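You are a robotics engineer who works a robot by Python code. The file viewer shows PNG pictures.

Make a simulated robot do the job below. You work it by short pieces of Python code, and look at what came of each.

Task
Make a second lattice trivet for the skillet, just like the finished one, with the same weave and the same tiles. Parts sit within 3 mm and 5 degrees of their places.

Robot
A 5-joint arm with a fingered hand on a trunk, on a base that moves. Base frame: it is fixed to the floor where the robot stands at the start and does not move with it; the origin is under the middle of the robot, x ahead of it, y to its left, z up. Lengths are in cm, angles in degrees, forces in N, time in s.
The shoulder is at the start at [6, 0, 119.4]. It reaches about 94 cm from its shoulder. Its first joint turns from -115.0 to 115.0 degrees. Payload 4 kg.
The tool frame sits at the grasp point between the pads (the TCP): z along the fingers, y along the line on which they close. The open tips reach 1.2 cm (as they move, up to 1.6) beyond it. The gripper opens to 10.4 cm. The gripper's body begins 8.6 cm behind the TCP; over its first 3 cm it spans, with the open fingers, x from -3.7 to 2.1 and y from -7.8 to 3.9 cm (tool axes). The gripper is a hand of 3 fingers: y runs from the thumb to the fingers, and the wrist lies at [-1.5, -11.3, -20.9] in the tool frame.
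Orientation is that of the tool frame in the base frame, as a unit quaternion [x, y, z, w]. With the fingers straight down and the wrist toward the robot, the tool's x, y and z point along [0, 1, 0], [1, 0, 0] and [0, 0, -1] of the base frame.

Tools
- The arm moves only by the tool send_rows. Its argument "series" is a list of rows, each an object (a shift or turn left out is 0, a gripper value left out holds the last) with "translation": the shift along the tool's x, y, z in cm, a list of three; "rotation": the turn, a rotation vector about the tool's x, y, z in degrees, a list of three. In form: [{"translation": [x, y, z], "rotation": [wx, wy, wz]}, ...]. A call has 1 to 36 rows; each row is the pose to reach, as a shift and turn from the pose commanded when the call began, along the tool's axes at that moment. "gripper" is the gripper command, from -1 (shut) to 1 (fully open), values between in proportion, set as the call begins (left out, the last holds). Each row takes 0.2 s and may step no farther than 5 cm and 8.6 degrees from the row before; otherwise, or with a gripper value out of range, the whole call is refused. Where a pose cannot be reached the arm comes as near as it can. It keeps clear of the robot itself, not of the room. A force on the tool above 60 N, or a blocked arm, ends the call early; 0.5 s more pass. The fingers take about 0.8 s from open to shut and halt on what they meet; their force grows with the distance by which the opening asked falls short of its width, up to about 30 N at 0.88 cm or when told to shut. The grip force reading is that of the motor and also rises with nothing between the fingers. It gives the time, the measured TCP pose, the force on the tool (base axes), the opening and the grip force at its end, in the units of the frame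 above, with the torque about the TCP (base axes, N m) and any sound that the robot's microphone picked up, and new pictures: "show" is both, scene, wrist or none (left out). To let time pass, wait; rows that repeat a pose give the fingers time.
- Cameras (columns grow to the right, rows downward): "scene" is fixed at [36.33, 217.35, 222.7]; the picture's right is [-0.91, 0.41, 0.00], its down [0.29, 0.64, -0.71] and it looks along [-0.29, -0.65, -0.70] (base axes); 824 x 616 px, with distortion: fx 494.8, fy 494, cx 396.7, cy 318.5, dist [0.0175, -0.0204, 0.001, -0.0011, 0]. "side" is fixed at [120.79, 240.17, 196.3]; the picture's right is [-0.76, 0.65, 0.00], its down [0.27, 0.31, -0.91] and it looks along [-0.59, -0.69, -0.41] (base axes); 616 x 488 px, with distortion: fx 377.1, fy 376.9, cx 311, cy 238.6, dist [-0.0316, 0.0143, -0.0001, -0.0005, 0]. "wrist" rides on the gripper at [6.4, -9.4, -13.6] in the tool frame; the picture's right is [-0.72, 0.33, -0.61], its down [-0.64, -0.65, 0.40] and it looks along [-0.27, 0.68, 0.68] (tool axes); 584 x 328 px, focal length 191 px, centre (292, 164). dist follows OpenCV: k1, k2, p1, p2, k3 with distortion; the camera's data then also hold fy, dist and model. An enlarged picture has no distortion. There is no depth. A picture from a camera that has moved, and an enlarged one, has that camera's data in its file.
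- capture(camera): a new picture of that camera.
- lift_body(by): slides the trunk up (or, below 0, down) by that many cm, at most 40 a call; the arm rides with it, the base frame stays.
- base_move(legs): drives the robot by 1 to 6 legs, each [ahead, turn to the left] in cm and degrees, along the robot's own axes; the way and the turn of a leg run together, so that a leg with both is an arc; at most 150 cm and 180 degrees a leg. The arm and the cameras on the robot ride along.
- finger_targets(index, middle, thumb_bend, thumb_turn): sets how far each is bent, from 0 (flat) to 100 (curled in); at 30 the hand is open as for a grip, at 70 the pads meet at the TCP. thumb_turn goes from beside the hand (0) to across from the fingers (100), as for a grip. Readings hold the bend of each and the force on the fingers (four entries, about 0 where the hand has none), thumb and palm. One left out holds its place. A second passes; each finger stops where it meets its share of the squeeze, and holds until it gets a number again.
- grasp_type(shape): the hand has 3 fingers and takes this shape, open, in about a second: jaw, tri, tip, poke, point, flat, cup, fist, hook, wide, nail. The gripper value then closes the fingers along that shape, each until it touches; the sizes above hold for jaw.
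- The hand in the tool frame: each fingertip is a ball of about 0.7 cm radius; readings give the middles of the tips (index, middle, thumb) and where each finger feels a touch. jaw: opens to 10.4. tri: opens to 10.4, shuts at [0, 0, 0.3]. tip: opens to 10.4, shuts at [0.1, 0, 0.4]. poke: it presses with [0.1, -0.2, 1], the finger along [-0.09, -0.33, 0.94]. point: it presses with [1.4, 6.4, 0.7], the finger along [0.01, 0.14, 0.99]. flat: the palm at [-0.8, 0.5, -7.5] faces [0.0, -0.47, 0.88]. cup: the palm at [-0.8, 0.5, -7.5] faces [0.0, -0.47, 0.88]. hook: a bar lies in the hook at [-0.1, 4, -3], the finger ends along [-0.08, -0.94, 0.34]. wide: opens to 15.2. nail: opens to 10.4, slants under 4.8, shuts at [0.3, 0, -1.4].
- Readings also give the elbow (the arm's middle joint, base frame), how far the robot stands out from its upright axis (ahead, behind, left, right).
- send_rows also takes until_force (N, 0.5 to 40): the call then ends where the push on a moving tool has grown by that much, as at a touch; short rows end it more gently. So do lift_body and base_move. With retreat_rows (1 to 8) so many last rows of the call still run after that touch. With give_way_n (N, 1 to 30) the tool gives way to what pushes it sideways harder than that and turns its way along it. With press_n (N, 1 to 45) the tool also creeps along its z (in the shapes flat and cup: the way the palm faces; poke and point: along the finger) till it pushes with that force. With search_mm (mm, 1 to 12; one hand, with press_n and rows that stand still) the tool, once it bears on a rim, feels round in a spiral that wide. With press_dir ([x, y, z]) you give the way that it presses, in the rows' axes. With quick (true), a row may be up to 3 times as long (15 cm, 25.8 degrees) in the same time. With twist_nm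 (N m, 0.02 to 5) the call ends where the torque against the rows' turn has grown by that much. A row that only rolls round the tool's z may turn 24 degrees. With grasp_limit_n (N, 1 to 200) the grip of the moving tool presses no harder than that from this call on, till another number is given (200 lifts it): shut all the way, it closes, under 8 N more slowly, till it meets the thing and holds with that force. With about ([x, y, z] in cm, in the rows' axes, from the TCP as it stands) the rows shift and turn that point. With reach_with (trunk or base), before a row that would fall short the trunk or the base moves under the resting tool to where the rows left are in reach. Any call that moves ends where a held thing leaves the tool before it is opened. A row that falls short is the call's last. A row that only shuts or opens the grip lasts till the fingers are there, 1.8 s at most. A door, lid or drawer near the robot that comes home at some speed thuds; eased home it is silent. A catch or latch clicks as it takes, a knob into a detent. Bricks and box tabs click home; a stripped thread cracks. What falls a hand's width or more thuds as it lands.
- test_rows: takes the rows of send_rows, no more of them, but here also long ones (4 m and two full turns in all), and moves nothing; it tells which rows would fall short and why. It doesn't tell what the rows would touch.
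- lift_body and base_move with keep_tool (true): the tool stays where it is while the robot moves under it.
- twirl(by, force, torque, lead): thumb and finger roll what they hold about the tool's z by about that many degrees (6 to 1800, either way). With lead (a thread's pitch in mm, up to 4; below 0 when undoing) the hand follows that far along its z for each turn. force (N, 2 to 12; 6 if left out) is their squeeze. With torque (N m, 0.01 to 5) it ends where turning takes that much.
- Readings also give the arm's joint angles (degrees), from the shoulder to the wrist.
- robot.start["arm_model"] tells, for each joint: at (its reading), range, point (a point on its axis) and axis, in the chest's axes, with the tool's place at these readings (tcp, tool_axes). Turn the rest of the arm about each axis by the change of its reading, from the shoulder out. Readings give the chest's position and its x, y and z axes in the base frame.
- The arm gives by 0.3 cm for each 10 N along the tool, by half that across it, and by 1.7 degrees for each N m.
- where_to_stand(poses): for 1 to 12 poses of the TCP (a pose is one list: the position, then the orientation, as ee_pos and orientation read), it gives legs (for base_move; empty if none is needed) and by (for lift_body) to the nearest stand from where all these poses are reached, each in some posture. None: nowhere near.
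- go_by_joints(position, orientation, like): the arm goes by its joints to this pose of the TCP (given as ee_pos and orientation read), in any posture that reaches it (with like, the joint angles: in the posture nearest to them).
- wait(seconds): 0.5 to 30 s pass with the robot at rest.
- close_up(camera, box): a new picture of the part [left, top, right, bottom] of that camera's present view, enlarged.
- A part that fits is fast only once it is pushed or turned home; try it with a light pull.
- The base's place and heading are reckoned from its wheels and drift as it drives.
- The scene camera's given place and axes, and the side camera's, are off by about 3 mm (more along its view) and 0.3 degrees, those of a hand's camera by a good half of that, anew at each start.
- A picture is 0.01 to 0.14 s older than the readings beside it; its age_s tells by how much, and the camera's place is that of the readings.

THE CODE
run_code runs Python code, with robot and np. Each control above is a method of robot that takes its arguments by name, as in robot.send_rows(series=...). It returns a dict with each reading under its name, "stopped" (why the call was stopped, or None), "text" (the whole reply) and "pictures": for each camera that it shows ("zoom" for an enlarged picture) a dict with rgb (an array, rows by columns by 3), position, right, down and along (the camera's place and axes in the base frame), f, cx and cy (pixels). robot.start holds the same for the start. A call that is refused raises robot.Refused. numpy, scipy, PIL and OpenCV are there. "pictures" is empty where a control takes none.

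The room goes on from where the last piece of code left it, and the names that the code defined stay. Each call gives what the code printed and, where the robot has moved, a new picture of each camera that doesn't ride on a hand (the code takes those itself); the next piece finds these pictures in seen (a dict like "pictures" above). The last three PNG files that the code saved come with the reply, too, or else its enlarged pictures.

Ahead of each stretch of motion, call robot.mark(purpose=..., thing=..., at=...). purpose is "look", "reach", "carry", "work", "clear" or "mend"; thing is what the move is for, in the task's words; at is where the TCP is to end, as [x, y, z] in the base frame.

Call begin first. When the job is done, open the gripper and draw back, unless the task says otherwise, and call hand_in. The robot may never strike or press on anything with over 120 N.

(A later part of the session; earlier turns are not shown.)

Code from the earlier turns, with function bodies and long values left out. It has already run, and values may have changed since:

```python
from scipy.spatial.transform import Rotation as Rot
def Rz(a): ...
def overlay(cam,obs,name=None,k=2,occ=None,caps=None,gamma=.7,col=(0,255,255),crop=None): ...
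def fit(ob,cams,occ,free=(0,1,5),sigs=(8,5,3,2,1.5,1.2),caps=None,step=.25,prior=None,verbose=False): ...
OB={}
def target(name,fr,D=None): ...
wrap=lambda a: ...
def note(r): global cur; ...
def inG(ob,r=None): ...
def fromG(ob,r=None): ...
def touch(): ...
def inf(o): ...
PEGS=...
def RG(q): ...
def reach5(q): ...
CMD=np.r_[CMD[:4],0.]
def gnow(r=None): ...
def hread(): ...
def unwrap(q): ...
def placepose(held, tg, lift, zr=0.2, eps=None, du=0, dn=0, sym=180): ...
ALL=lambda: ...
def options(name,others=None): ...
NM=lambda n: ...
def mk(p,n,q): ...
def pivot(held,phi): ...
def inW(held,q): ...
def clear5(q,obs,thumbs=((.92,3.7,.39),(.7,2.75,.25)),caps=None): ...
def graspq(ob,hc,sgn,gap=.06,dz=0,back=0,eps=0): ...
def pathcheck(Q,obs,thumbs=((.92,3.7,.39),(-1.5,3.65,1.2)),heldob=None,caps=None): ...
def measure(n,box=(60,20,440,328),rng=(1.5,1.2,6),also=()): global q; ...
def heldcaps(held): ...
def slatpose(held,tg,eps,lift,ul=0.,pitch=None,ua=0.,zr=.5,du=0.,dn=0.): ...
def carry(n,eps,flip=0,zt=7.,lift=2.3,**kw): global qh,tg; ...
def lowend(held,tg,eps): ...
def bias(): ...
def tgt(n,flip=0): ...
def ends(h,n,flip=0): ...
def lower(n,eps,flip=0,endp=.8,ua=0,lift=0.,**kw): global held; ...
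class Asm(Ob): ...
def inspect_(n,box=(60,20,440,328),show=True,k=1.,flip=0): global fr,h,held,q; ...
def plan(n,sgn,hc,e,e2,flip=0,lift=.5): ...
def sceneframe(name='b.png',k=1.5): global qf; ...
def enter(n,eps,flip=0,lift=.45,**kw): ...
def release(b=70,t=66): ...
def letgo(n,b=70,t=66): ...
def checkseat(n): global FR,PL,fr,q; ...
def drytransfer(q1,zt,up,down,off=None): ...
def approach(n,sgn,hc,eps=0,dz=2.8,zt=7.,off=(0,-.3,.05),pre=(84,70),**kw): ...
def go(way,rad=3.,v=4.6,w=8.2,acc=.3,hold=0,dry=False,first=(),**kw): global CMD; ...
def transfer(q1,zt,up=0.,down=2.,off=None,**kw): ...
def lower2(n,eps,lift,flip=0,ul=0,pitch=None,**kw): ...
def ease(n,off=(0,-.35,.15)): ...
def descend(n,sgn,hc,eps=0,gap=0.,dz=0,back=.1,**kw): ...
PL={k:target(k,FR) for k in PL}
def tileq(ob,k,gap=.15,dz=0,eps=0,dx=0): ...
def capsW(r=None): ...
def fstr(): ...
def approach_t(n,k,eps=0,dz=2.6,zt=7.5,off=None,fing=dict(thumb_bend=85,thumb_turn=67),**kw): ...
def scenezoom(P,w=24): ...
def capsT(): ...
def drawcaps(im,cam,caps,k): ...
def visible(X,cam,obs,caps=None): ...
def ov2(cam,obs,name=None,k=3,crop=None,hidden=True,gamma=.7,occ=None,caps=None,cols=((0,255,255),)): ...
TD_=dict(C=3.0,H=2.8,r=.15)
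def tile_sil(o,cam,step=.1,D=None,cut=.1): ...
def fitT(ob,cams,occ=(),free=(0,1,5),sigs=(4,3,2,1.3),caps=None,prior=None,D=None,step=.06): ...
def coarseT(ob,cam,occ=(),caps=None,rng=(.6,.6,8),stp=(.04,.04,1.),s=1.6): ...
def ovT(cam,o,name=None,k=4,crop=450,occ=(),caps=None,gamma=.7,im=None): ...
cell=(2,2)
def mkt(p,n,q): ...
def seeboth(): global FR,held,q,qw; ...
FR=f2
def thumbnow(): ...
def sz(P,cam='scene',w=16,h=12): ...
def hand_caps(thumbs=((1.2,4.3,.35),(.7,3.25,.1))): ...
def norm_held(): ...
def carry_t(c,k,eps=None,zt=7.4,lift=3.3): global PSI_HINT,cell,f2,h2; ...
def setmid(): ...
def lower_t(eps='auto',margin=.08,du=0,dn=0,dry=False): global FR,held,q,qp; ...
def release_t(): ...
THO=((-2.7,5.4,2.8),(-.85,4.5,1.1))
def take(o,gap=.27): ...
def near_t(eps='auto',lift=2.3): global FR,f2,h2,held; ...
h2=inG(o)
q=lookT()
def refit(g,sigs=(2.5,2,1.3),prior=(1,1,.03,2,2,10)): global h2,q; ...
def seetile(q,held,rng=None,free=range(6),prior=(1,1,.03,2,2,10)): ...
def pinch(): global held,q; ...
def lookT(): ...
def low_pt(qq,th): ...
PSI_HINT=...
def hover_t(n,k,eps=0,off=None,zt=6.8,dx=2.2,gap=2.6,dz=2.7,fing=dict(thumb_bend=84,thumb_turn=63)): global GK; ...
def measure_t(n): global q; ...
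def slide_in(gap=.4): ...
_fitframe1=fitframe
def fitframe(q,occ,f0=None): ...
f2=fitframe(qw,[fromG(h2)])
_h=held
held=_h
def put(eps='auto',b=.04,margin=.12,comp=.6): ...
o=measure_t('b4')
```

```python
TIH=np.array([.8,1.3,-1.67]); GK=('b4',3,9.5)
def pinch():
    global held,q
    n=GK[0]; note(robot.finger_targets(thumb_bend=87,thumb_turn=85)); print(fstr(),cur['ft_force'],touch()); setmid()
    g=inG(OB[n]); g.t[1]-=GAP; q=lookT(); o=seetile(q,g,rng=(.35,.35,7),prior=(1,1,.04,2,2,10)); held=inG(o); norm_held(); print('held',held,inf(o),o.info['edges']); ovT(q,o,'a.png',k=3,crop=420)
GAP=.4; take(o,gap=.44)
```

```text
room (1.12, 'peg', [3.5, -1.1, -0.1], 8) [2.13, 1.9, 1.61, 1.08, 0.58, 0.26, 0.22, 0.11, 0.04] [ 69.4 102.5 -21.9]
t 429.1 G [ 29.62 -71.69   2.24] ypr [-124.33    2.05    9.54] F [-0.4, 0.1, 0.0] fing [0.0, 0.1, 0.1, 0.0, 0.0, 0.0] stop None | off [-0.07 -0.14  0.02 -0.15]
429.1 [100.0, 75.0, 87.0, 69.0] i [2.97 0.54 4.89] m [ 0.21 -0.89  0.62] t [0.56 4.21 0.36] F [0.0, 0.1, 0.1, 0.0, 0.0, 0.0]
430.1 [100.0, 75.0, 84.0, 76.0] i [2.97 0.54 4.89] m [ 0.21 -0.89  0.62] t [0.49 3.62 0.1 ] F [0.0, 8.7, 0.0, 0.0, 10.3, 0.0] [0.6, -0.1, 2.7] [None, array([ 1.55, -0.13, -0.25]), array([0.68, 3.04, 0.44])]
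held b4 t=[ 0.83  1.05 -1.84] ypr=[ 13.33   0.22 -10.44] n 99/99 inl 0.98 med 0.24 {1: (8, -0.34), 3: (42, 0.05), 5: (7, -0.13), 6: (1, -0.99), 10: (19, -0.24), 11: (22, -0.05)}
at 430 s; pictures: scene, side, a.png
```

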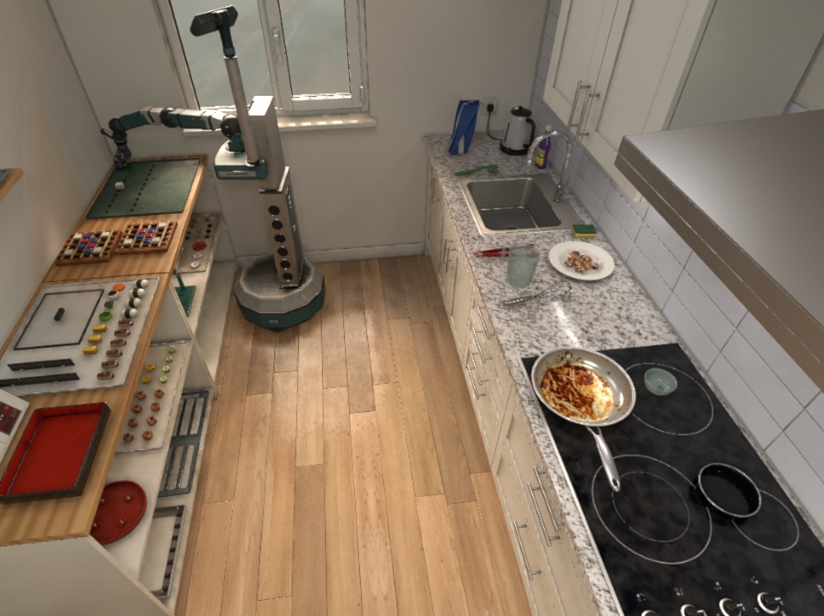

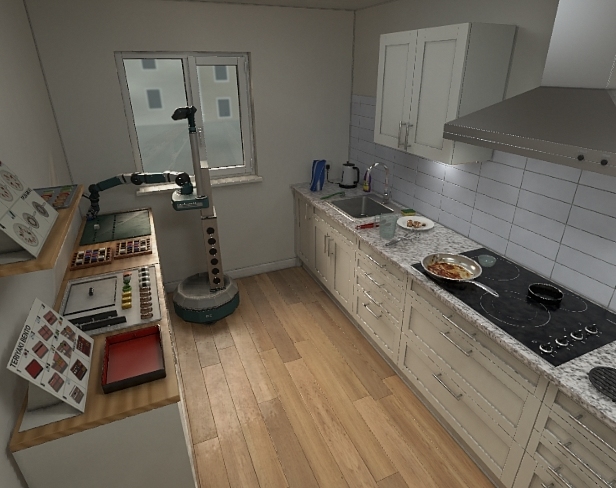

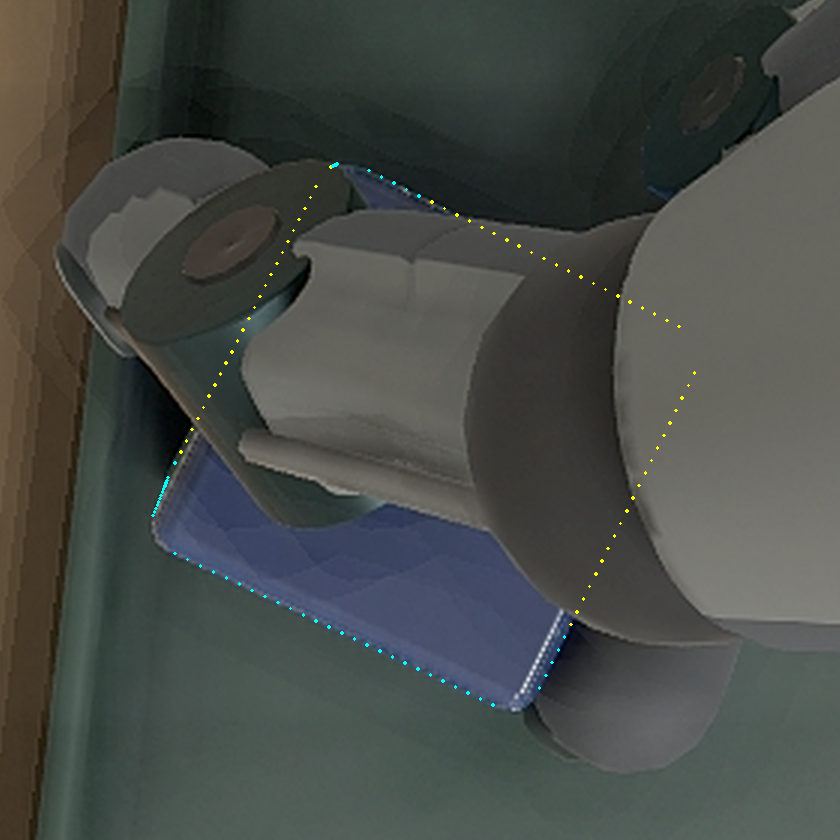

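```python
_u=np.random.default_rng(0).normal(size=(300,3)); _u/=np.linalg.norm(_u,axis=1,keepdims=True)
_ax=np.array([[sx*1.35,sy*1.35,z] for sx in (-1,1) for sy in (-1,1) for z in np.arange(.15,2.66,.05)])
_S=(_ax[:,None]+.15*_u[None]).reshape(-1,3)
def fitcell(op,tg):
    X=(_S@op.R.T+op.t-tg.t)@tg.R; Y=X[X[:,2]<2.02]; c=(np.array([[sx*1.35,sy*1.35,0] for sx in (-1,1) for sy in (-1,1)])@op.R.T+op.t-tg.t)@tg.R
    return (Y[:,:2].max(0)+Y[:,:2].min(0))/2, 3.22-(Y[:,:2].max(0)-Y[:,:2].min(0)), 2.02-c[:,2]
def options(h,c,fr,k,es,margin=.1):
    global PSI_HINT
    PSI_HINT=wrap(90.*k); tg=target(c,fr); obs=[o for o in ALL() if o.name!=h.name]
    for e in es:
        for lf in np.arange(.5,2.2,.05):
            qp,op=placepose(h,tg,lf,zr=.4,sym=90,eps=e); cl=clear5(qp,obs,thumbnow())
            if cl[0][0]>=margin: break
        ce,m,dp=fitcell(op,tg); print('k',k,'eps',e,'lift %.2f'%lf,'tilt %.1f'%np.degrees(np.arccos(op.R[2,2])),'centre',ce.round(2),'room',m.round(2),'depths',np.sort(dp).round(2),cl[0],np.round(reach5(qp),0))
options(held,(1,2),FR,3,(0,2,4,6,8)); options(held,(1,2),FR,1,(0,-2,-4,-6,-8))
```

```text
k 3 eps 0 lift 0.95 tilt 10.4 centre [ 0.03 -0.  ] room [0.11 0.22] depths [0.54 0.56 1.02 1.04] (0.12, 'D1', [3.8, -1.1, -0.1]) [ 55. 149.  44.]
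k 3 eps 2 lift 1.10 tilt 9.2 centre [ 0.02 -0.01] room [0.13 0.19] depths [0.39 0.48 0.8  0.89] (0.14, 'D1', [3.8, -1.1, -0.1]) [ 54. 149.  44.]
k 3 eps 4 lift 1.20 tilt 8.2 centre [ 0.01 -0.01] room [0.14 0.17] depths [0.29 0.45 0.64 0.79] (0.12, 'D1', [3.8, -1.1, -0.1]) [ 54. 148.  44.]
k 3 eps 6 lift 1.35 tilt 7.6 centre [ 0.01 -0.01] room [0.16 0.16] depths [0.15 0.36 0.42 0.64] (0.14, 'D1', [3.8, -1.1, -0.1]) [ 53. 148.  44.]
k 3 eps 8 lift 1.45 tilt 7.5 centre [ 0.03 -0.01] room [0.2  0.16] depths [0.05 0.26 0.33 0.54] (0.11, 'D1', [3.8, -1.1, -0.1]) [ 52. 148.  44.]
k 1 eps 0 lift 0.90 tilt 10.4 centre [-0.05 -0.01] room [0.09 0.22] depths [0.59 0.59 1.09 1.09] (0.12, 'D2', [3.8, -1.1, -0.1]) [ 63. -33.  43.]
k 1 eps -2 lift 1.05 tilt 9.1 centre [-0.03 -0.01] room [0.12 0.2 ] depths [0.44 0.51 0.88 0.94] (0.14, 'D2', [3.8, -1.1, -0.1]) [ 64. -33.  43.]
k 1 eps -4 lift 1.15 tilt 8.1 centre [-0.01 -0.02] room [0.14 0.18] depths [0.35 0.48 0.71 0.84] (0.1, 'D2', [3.8, -1.1, -0.1]) [ 64. -33.  43.]
k 1 eps -6 lift 1.30 tilt 7.5 centre [ 0.   -0.03] room [0.15 0.17] depths [0.2  0.4  0.5  0.69] (0.12, 'D2', [3.8, -1.1, -0.1]) [ 65. -33.  43.]
k 1 eps -8 lift 1.45 tilt 7.3 centre [-0.   -0.05] room [0.2  0.17] depths [0.06 0.29 0.32 0.55] (0.13, 'D2', [3.8, -1.1, -0.1]) [ 66. -33.  43.]
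at 430 s; pictures: none, as the robot has not moved
```

```python
FR.t[:2]=[-.45,-.1]; carry_t((1,2),3,eps=3.,zt=7.2,lift=2.8)
```

```text
place [   0.51   -5.14    4.26 -104.39    3.  ] b4 t=[ 1.4  -6.14  2.41] ypr=[-91.02   2.35  -8.32] [ 53.8 148.5  44.1] [(-0.0, 'D1', [3.8, -1.1, -0.1]), (0.18, 'L3', [2.7, -1.1, -0.0]), (0.58, 'L2', [0.5, 3.6, 0.1])]
21 (0.87, 'D1', [1.6, 2.4, -1.7], 18) (1.75, 'L3', [4.6, -1.2, -0.2], 18)
t 434.8 G [ 0.5  -5.17  6.1 ] ypr [-104.35    3.07    1.89] F [0.6, -0.3, -0.1] fing [0.0, 8.6, 0.0, 0.0, 8.8, 0.0] stop None | off [-0.01 -0.02  0.04 -0.  ]
434.8 [100.0, 75.0, 83.0, 77.0] i [2.97 0.54 4.89] m [ 0.26 -0.95  0.62] t [0.57 3.54 0.08] F [0.0, 8.6, 0.0, 0.0, 8.8, 0.0]
held b4 t=[ 0.85  1.07 -1.85] ypr=[ 14.07  -0.54 -11.02] n 82/82 inl 0.99 med 0.10 {1: (8, 0.18), 2: (4, -0.01), 5: (42, 0.02), 7: (6, -0.07), 9: (22, 0.02)}
frame frame t=[-0.53 -0.25  0.02] ypr=[-1.32  0.08 -0.25] n 3920/4032 inl 0.76 med 0.54
at 435 s; pictures: scene, side, a.png, b.png
```

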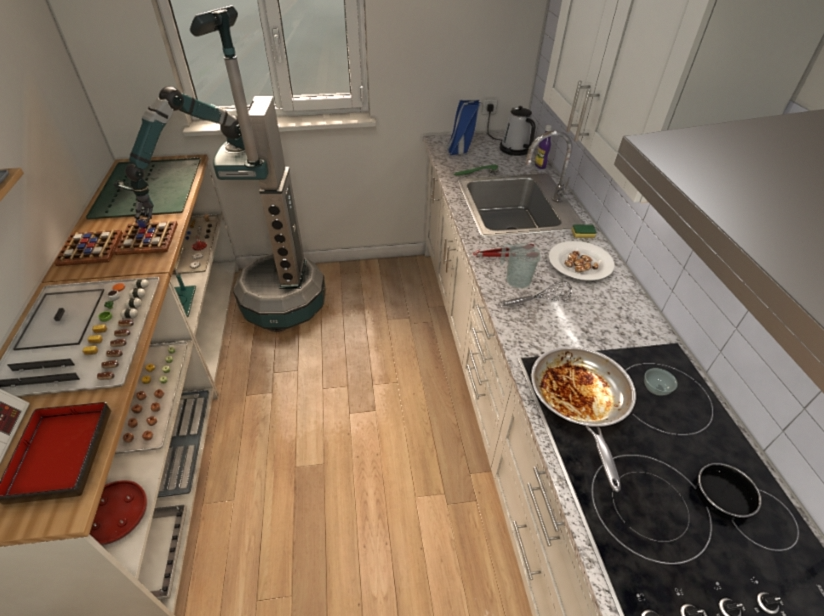

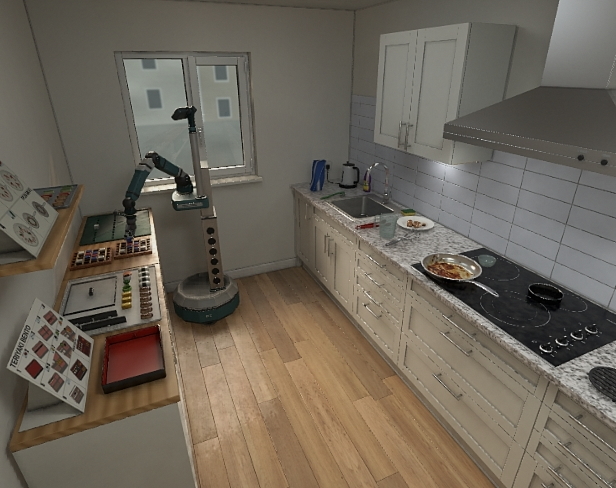

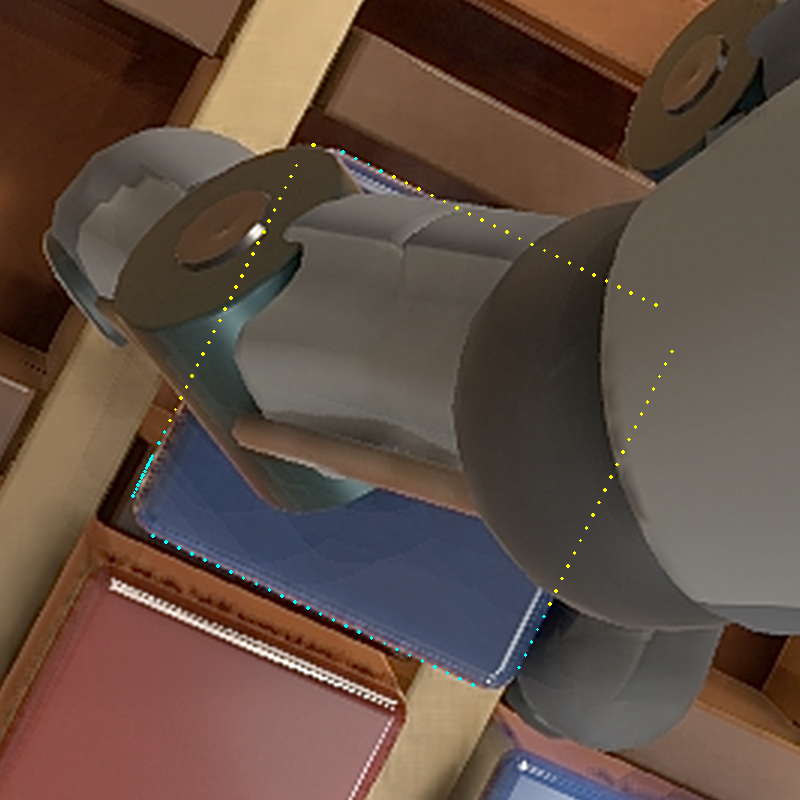

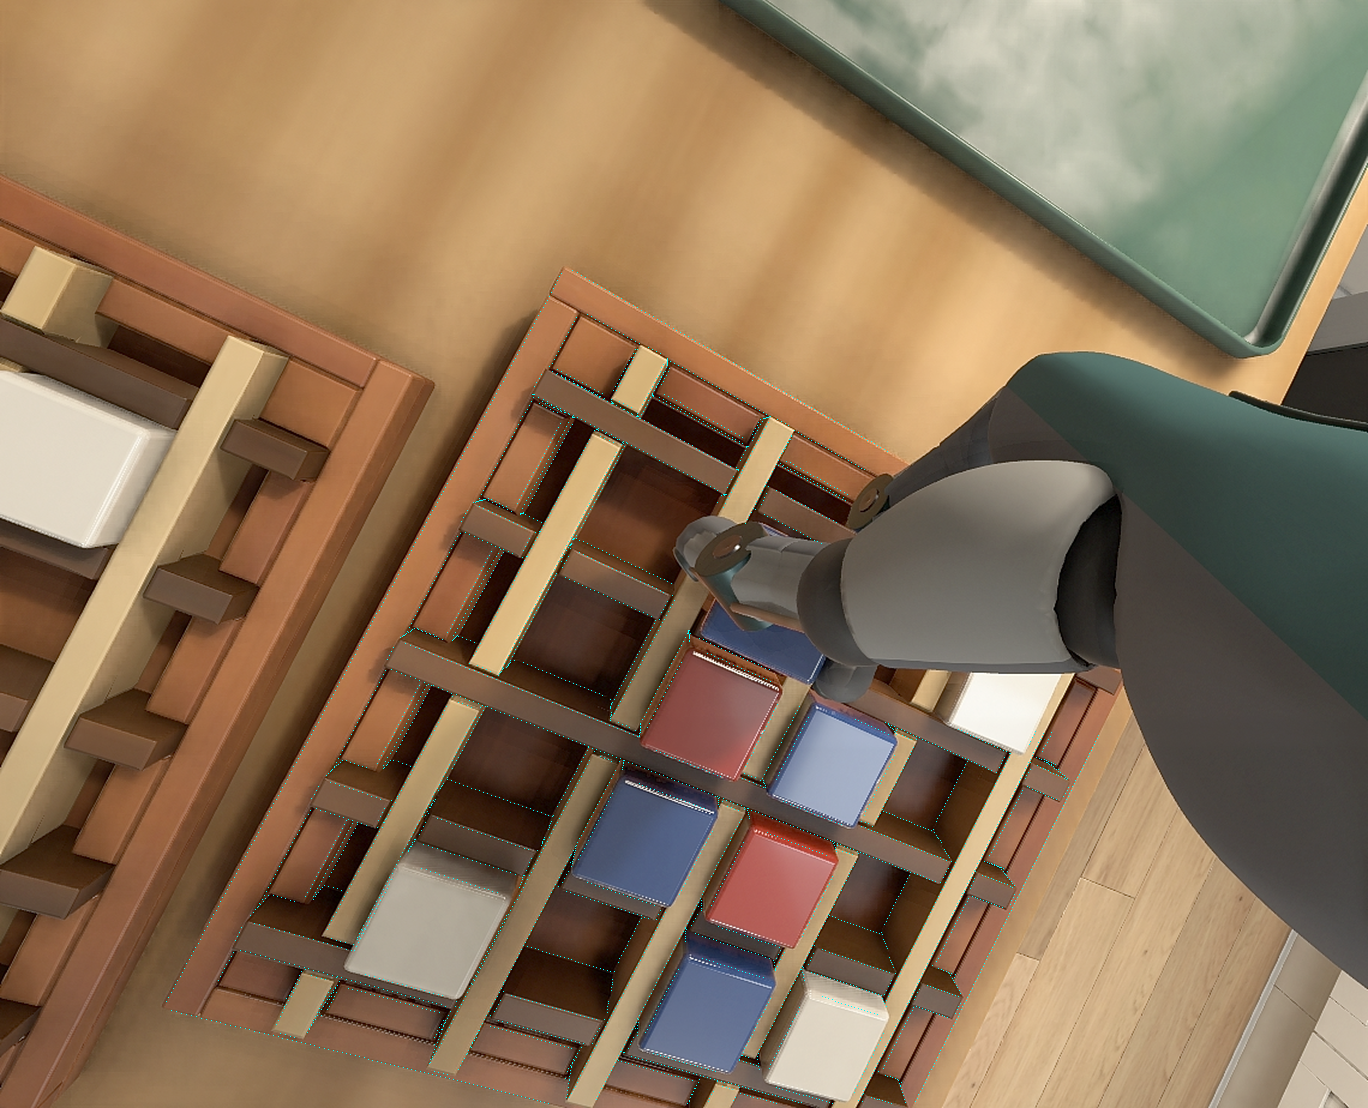

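```python
o=fromG(h2); qs=sz(o.t+[0,0,1],'scene',14,11); FR=f2
for kk in PL: PL[kk]=target(kk,FR)
def hcapsW():
    g,Rg=gnow(); return [(g+Rg@a,g+Rg@b,r+.1) for a,b,r in hand_caps(thumbnow())]
A=fit(Asm(f2,list(PL)),[qs],[o],free=(0,1),caps=hcapsW(),sigs=(12,8,5,3,2),step=.1); dsh=A.t-f2.t; print('scene shift',dsh.round(2),inf(A))
qs['position']=np.array(qs['position'])-dsh
os_=fitT(o,[qs],list(PL.values()),free=(0,1,3,4),caps=hcapsW(),sigs=(6,4,3,2),prior=[1,1,1,3,3,3]); print('wrist',o,'\nscene',os_,inf(os_),os_.info['edges'],os_.info['sd'].round(2))
im=overlay(qs,[Asm(f2,list(PL))],None,k=1.6,occ=[Asm(f2,list(PL)),o],caps=hcapsW()); ovT(qs,o,'a.png',k=1.6,crop=0,occ=list(PL.values()),caps=hcapsW(),im=im)
oj=fitT(o,[q,qs],list(PL.values()),free=range(6),caps=None,sigs=(3,2,1.3),prior=[1,1,.05,3,3,3]); print('joint',oj,inf(oj))
```

```text
scene shift [ 0.13  0.07 -0.  ] n 4019/4130 inl 0.47 med 1.08
wrist b4 t=[ 1.41 -6.16  4.2 ] ypr=[-90.3    1.56  -8.88] 
scene b4 t=[ 1.02 -5.36  4.29] ypr=[-90.56   3.34  -7.91] n 216/216 inl 0.73 med 0.40 {0: (42, 0.06), 3: (42, -0.72), 4: (42, -0.02), 7: (42, -0.01), 9: (39, 0.04), 10: (9, 0.38)} [0.01 0.01 0.31 0.29]
joint b4 t=[ 1.4  -6.17  4.13] ypr=[-90.75   0.89  -8.38] n 177/330 inl 0.72 med 0.46
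at 435 s; pictures: a.png
```

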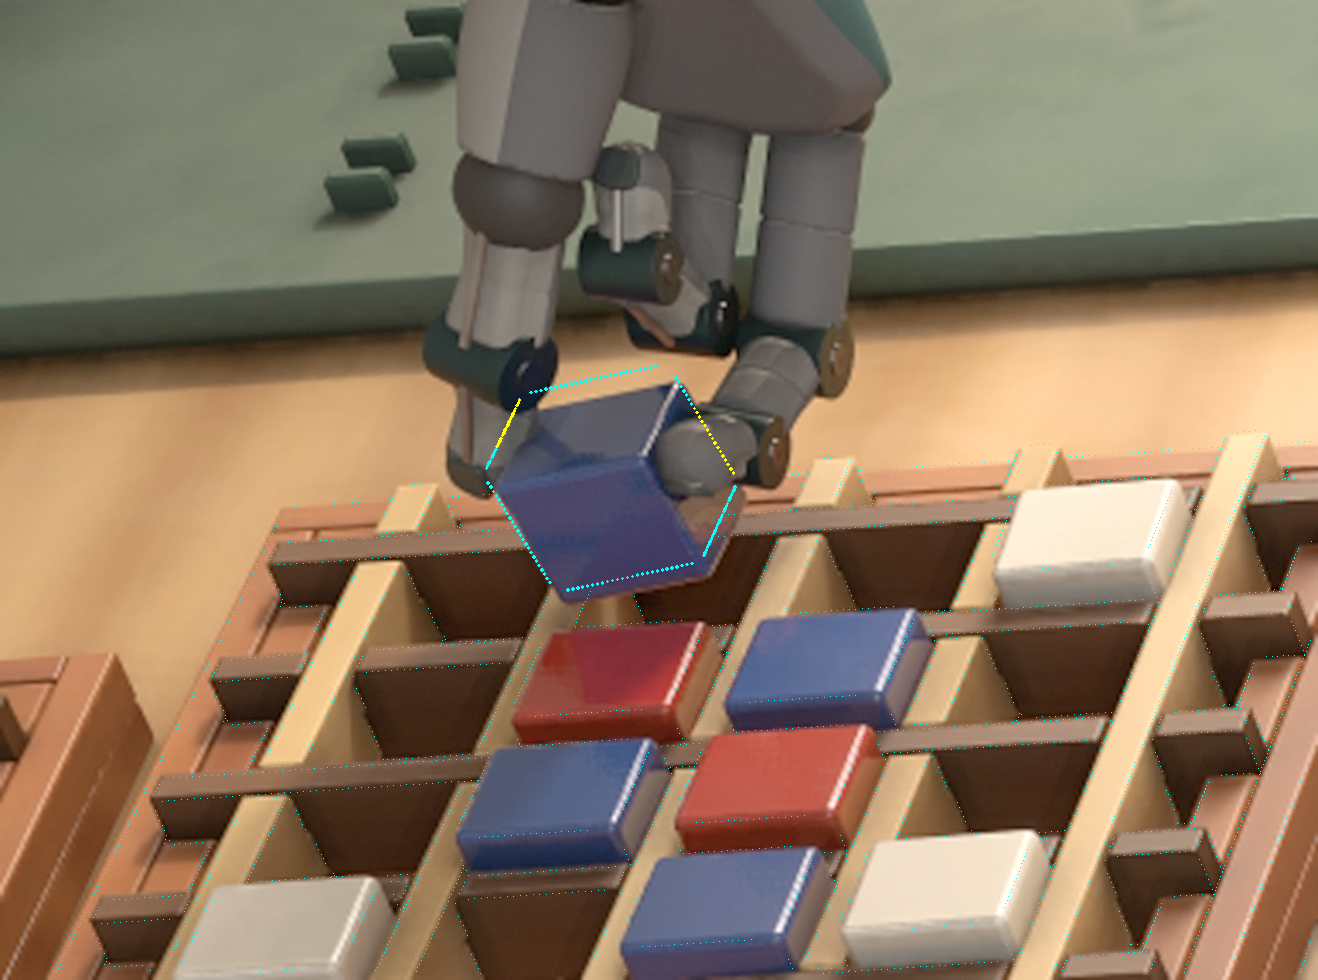

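```python
g,Rg=gnow(); ray=(o.t+[0,0,2.5]-q['position']); ray/=-ray[2]; o1=o.copy(); o1.t=o.t+.4*ray
def hcapsW():
    g,Rg=gnow(); return [(g+Rg@a,g+Rg@b,r) for a,b,r in hand_caps(thumbnow())[:1]+hand_caps(thumbnow())[10:11]]
res=[]
for C_ in (2.95,3.0,3.04,3.08):
    for H_ in (2.7,2.8,2.9,3.0):
        D=dict(C=C_,H=H_,r=.15); s1=o1.copy(); s1.t=o1.t+o1.R@[0,0,2.8-H_]
        oj=fitT(s1,[q,qs],[],free=range(6),sigs=(4,3,2,1.3),prior=[1,1,1,5,5,5],D=D); res.append((oj.info['med'],C_,H_,oj)); print(C_,H_,inG(oj),inf(oj))
res.sort(key=lambda a:a[0]); _,C_,H_,oj=res[0]; print(C_,H_,oj,oj.info['edges'])
_D=dict(TD_); TD_.update(C=C_,H=H_); ovT(qs,oj,'a.png',k=4,crop=450); ovT(q,oj,'b.png',k=4,crop=520); TD_.update(_D)
```

```text
2.95 2.7 b4 t=[ 0.91  0.98 -2.15] ypr=[ 13.38  -4.26 -10.23] n 269/318 inl 0.74 med 0.50
2.95 2.8 b4 t=[ 0.77  0.96 -2.18] ypr=[13.48 -0.28 -9.6 ] n 295/318 inl 0.76 med 0.46
2.95 2.9 b4 t=[ 0.64  0.9  -2.2 ] ypr=[ 12.05   2.98 -10.46] n 282/326 inl 0.70 med 0.58
2.95 3.0 b4 t=[ 0.53  0.8  -2.21] ypr=[ 10.65   5.73 -12.33] n 243/308 inl 0.65 med 0.58
3.0 2.7 b4 t=[ 0.87  1.   -2.15] ypr=[13.53 -2.68 -9.11] n 292/323 inl 0.84 med 0.47
3.0 2.8 b4 t=[ 0.78  0.94 -2.19] ypr=[ 13.32   0.35 -10.44] n 304/327 inl 0.78 med 0.31
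3.0 2.9 b4 t=[ 0.65  0.89 -2.21] ypr=[ 12.78   3.5  -10.76] n 275/334 inl 0.77 med 0.33
3.0 3.0 b4 t=[ 0.53  0.79 -2.21] ypr=[ 12.35   6.48 -12.01] n 250/316 inl 0.71 med 0.56
3.04 2.7 b4 t=[ 0.86  0.99 -2.16] ypr=[13.71 -1.86 -9.88] n 302/330 inl 0.81 med 0.42
3.04 2.8 b4 t=[ 0.76  0.92 -2.18] ypr=[ 13.36   1.38 -10.66] n 314/335 inl 0.73 med 0.40
3.04 2.9 b4 t=[ 0.64  0.87 -2.2 ] ypr=[ 13.05   4.36 -10.9 ] n 246/319 inl 0.74 med 0.35
3.04 3.0 b4 t=[ 0.53  0.78 -2.21] ypr=[ 12.5    7.06 -11.79] n 247/321 inl 0.74 med 0.42
3.08 2.7 b4 t=[ 0.86  0.98 -2.16] ypr=[ 14.03  -1.07 -10.72] n 304/337 inl 0.78 med 0.33
3.08 2.8 b4 t=[ 0.78  0.95 -2.2 ] ypr=[ 13.81   1.2  -11.14] n 274/323 inl 0.77 med 0.44
3.08 2.9 b4 t=[ 0.62  0.86 -2.2 ] ypr=[ 12.96   5.26 -10.57] n 274/348 inl 0.69 med 0.34
3.08 3.0 b4 t=[ 0.73  0.78 -2.36] ypr=[ 13.97   3.14 -13.78] n 225/329 inl 0.70 med 0.42
3.0 2.8 b4 t=[ 1.31 -6.05  3.87] ypr=[-91.02   2.47  -8.32] {0: (42, -0.11), 1: (9, 0.34), 2: (4, -0.12), 3: (39, -0.54), 4: (41, -0.2), 5: (42, 0.12), 7: (46, -0.04), 9: (61, -0.17), 10: (20, -0.12)}
at 435 s; pictures: a.png, b.png
```

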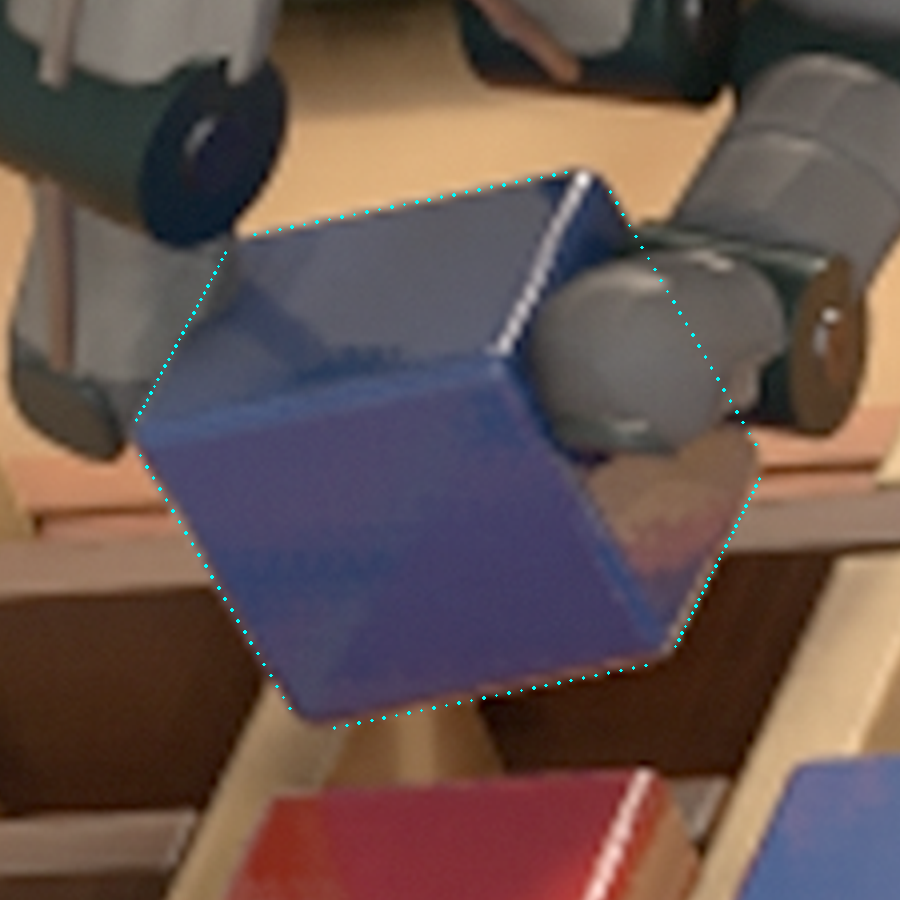

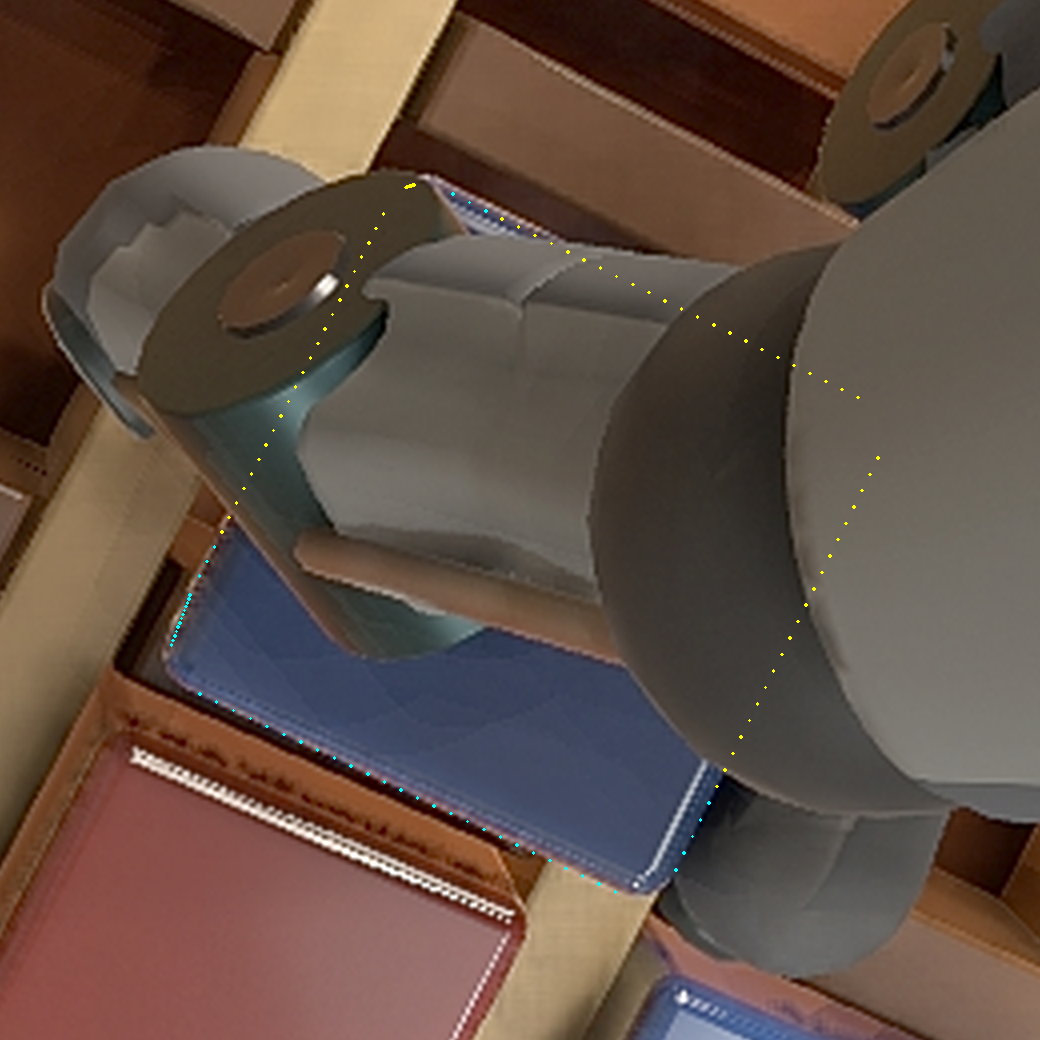

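```python
h2=inG(oj); h2.t[:]=[.81,.96,-2.16]; h2.R=Rot.from_euler('ZYX',[13.6,0,-10.5],degrees=True).as_matrix(); setmid()
options(h2,(1,2),f2,3,(3,4,5,6,7,8),margin=.12)
```

```text
k 3 eps 3 lift 0.85 tilt 8.6 centre [ 0.04 -0.02] room [0.09 0.17] depths [0.65 0.76 1.03 1.15] (0.16, 'D1', [3.9, -1.2, -0.1]) [ 54. 149.  44.]
k 3 eps 4 lift 0.90 tilt 8.2 centre [ 0.04 -0.02] room [0.1  0.16] depths [0.6  0.74 0.95 1.1 ] (0.15, 'D1', [3.9, -1.2, -0.1]) [ 53. 149.  44.]
k 3 eps 5 lift 0.95 tilt 7.8 centre [ 0.04 -0.02] room [0.11 0.15] depths [0.55 0.72 0.87 1.05] (0.13, 'D1', [3.9, -1.2, -0.1]) [ 53. 148.  44.]
k 3 eps 6 lift 1.00 tilt 7.5 centre [ 0.03 -0.02] room [0.12 0.14] depths [0.5  0.71 0.79 1.  ] (0.12, 'D1', [3.9, -1.2, -0.1]) [ 52. 148.  44.]
k 3 eps 7 lift 1.10 tilt 7.4 centre [ 0.03 -0.03] room [0.13 0.13] depths [0.4  0.64 0.65 0.9 ] (0.16, 'D1', [3.9, -1.2, -0.1]) [ 52. 148.  44.]
k 3 eps 8 lift 1.15 tilt 7.4 centre [ 0.03 -0.03] room [0.13 0.13] depths [0.35 0.57 0.63 0.85] (0.14, 'D1', [3.9, -1.2, -0.1]) [ 52. 148.  44.]
at 435 s; pictures: none, as the robot has not moved
```

```python
held=h2; FR=f2; tg=target(cell,FR); PSI_HINT=-90.
qp,op=placepose(held,tg,1.05,zr=.4,sym=90,eps=4.5,du=-.03,dn=.02); print(qp.round(2),[a.round(2) for a in fitcell(op,tg)],clear5(qp,ALL(),thumbnow()))
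qa=qp.copy(); qa[2]+=1.2
go([qa,qp],rad=.15,v=.5,w=2,acc=.3,until_force=3.,hold=1); print(fstr())
qs=sz(op.t+[0,0,1],'scene',14,11); qs['position']=np.array(qs['position'])-dsh; ovT(qs,fromG(held),'a.png',k=1.6,crop=0)
```

```text
[   0.41   -5.35    4.53 -104.55    4.5 ] [array([0., 0.]), array([0.12, 0.16]), array([0.45, 0.79, 0.61, 0.95])] [(0.26, 'D1', [3.9, -1.2, -0.1]), (0.32, 'L3', [4.6, -1.2, -0.2]), (0.93, 'frame', [4.6, -1.2, -0.2])]
t 436.8 G [ 0.41 -5.42  4.46] ypr [-104.29    4.16    2.62] F [-0.5, 1.3, -0.2] fing [0.1, 9.0, 0.0, 0.0, 8.9, 0.0] stop None | off [-0.01 -0.07 -0.07  0.17]
436.8 [100.0, 75.0, 83.0, 77.0] i [2.97 0.54 4.89] m [ 0.13 -1.01  0.68] t [0.57 3.54 0.08] F [0.1, 9.0, 0.0, 0.0, 8.9, 0.0]
at 437 s; pictures: scene, side, a.png
```

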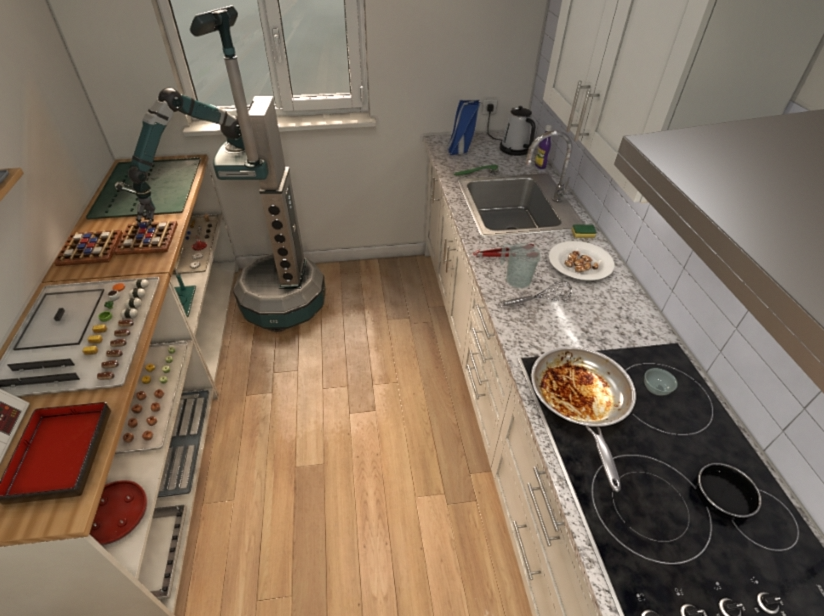

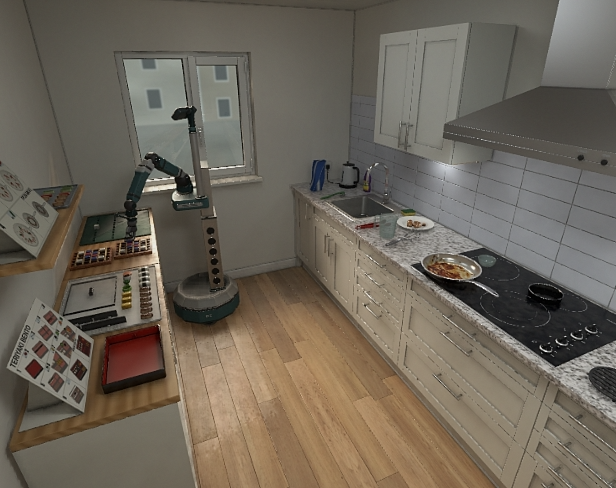

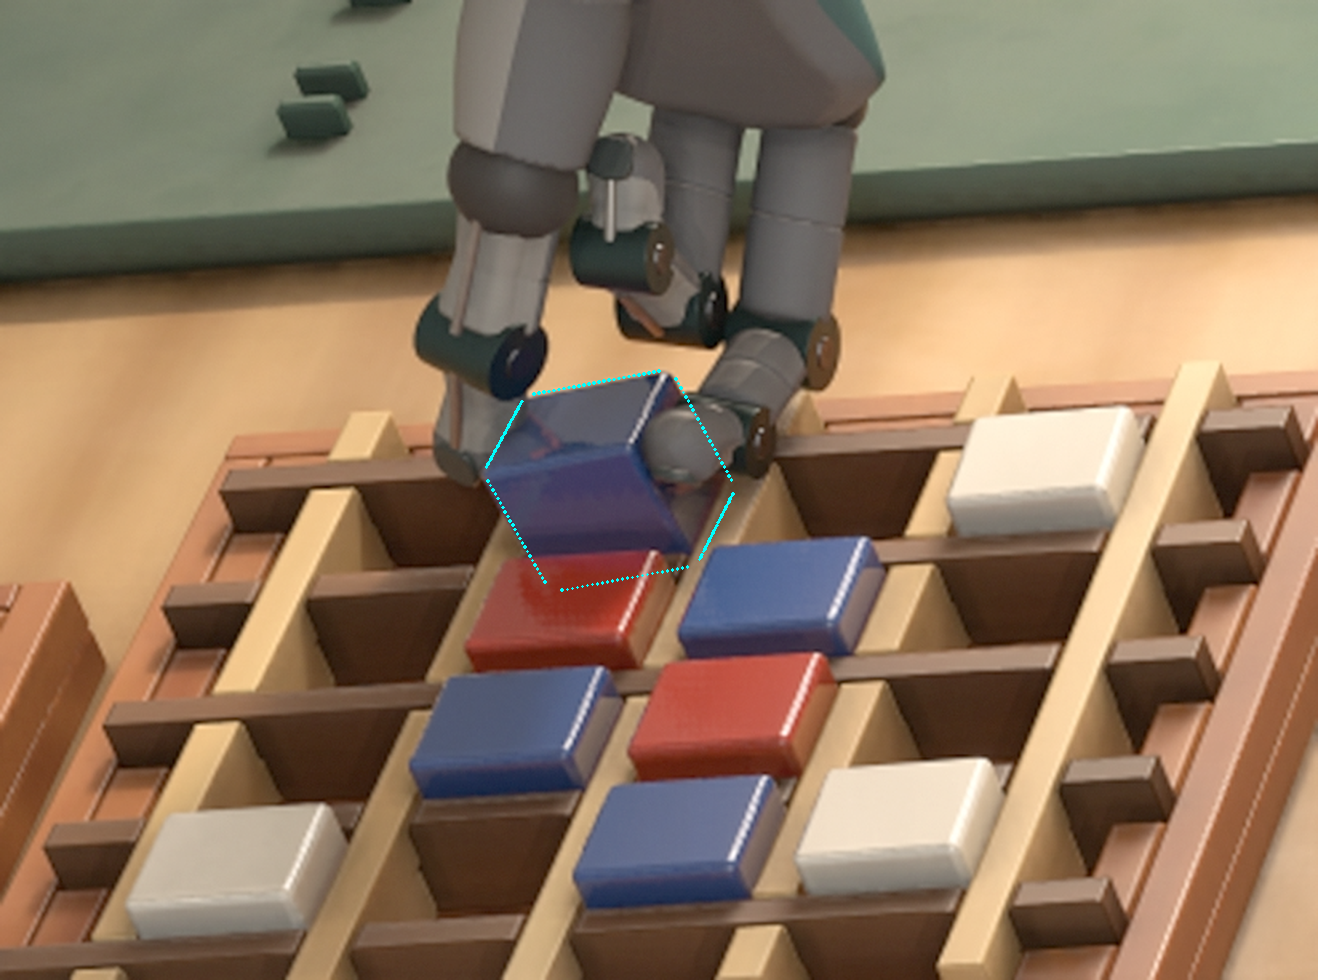

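```python
release_t()
```

```text
438.1 [100.0, 75.0, 35.0, 62.0] i [2.97 0.54 4.89] m [ 0.15 -0.89  0.7 ] t [-1.    5.29  1.51] F [0.0, 0.9, 0.0, 0.0, 0.0, 0.1] [-0.5, 0.0, -0.2] [None, array([ 1.45, -0.01, -0.29]), None]
at 438 s; pictures: scene, side, b.png
```

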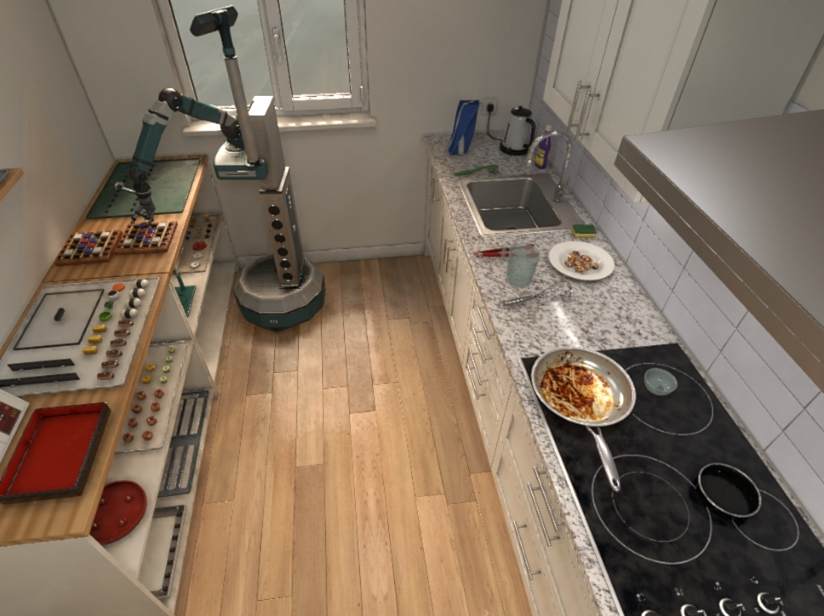

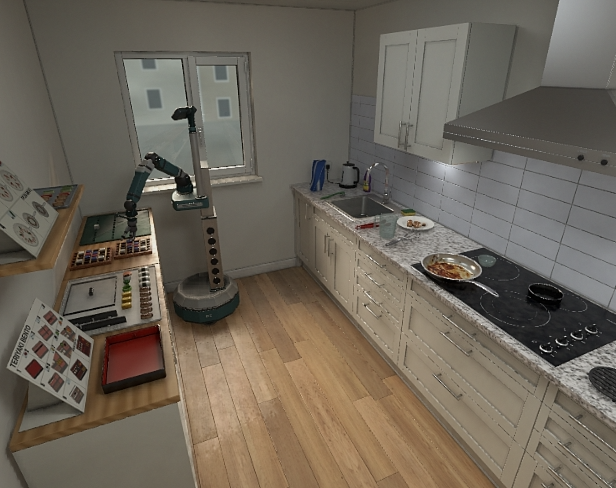

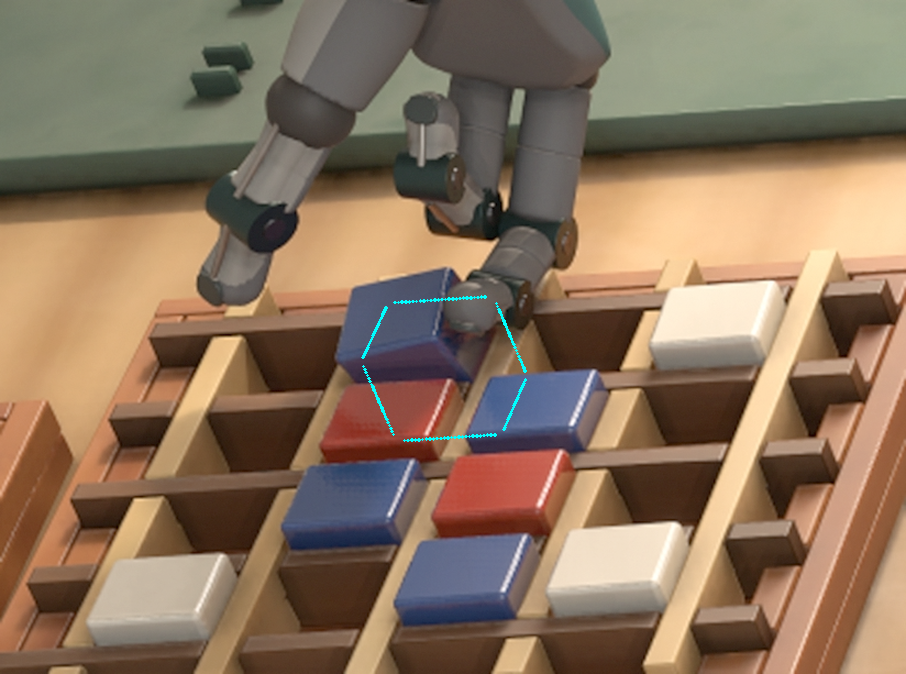

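```python
qe=CMD.copy(); qe[:3]+=Rz(-91.3)@[0,-.65,.12]; print(clear5(qe,[a for a in ALL() if a.name!='c12'],THO))
mkt('clear','b4',qe); go([qe],v=.5); print(fstr())
qs=sz(PL[cell].t+[0,0,2.]); ovT(qs,PL[cell],'b.png',k=1.3,crop=0)
```

```text
[(0.42, 'D1', [3.8, -1.1, -0.1]), (0.83, 'L3', [2.3, -1.1, 0.1]), (1.1, 'frame', [4.6, -1.2, -0.1])]
t 439.6 G [-0.23 -5.44  4.64] ypr [-104.29    4.16    2.62] F [0.2, 0.2, -0.2] fing [0.0, 0.0, 0.0, 0.0, 0.0, 0.0] stop None | off [ 0.01 -0.11 -0.01  0.17]
439.6 [100.0, 75.0, 33.0, 63.0] i [2.97 0.54 4.89] m [ 0.15 -0.89  0.7 ] t [-2.86  5.36  2.72] F [0.0, 0.0, 0.0, 0.0, 0.0, 0.0]
at 440 s; pictures: scene, side, b.png
```

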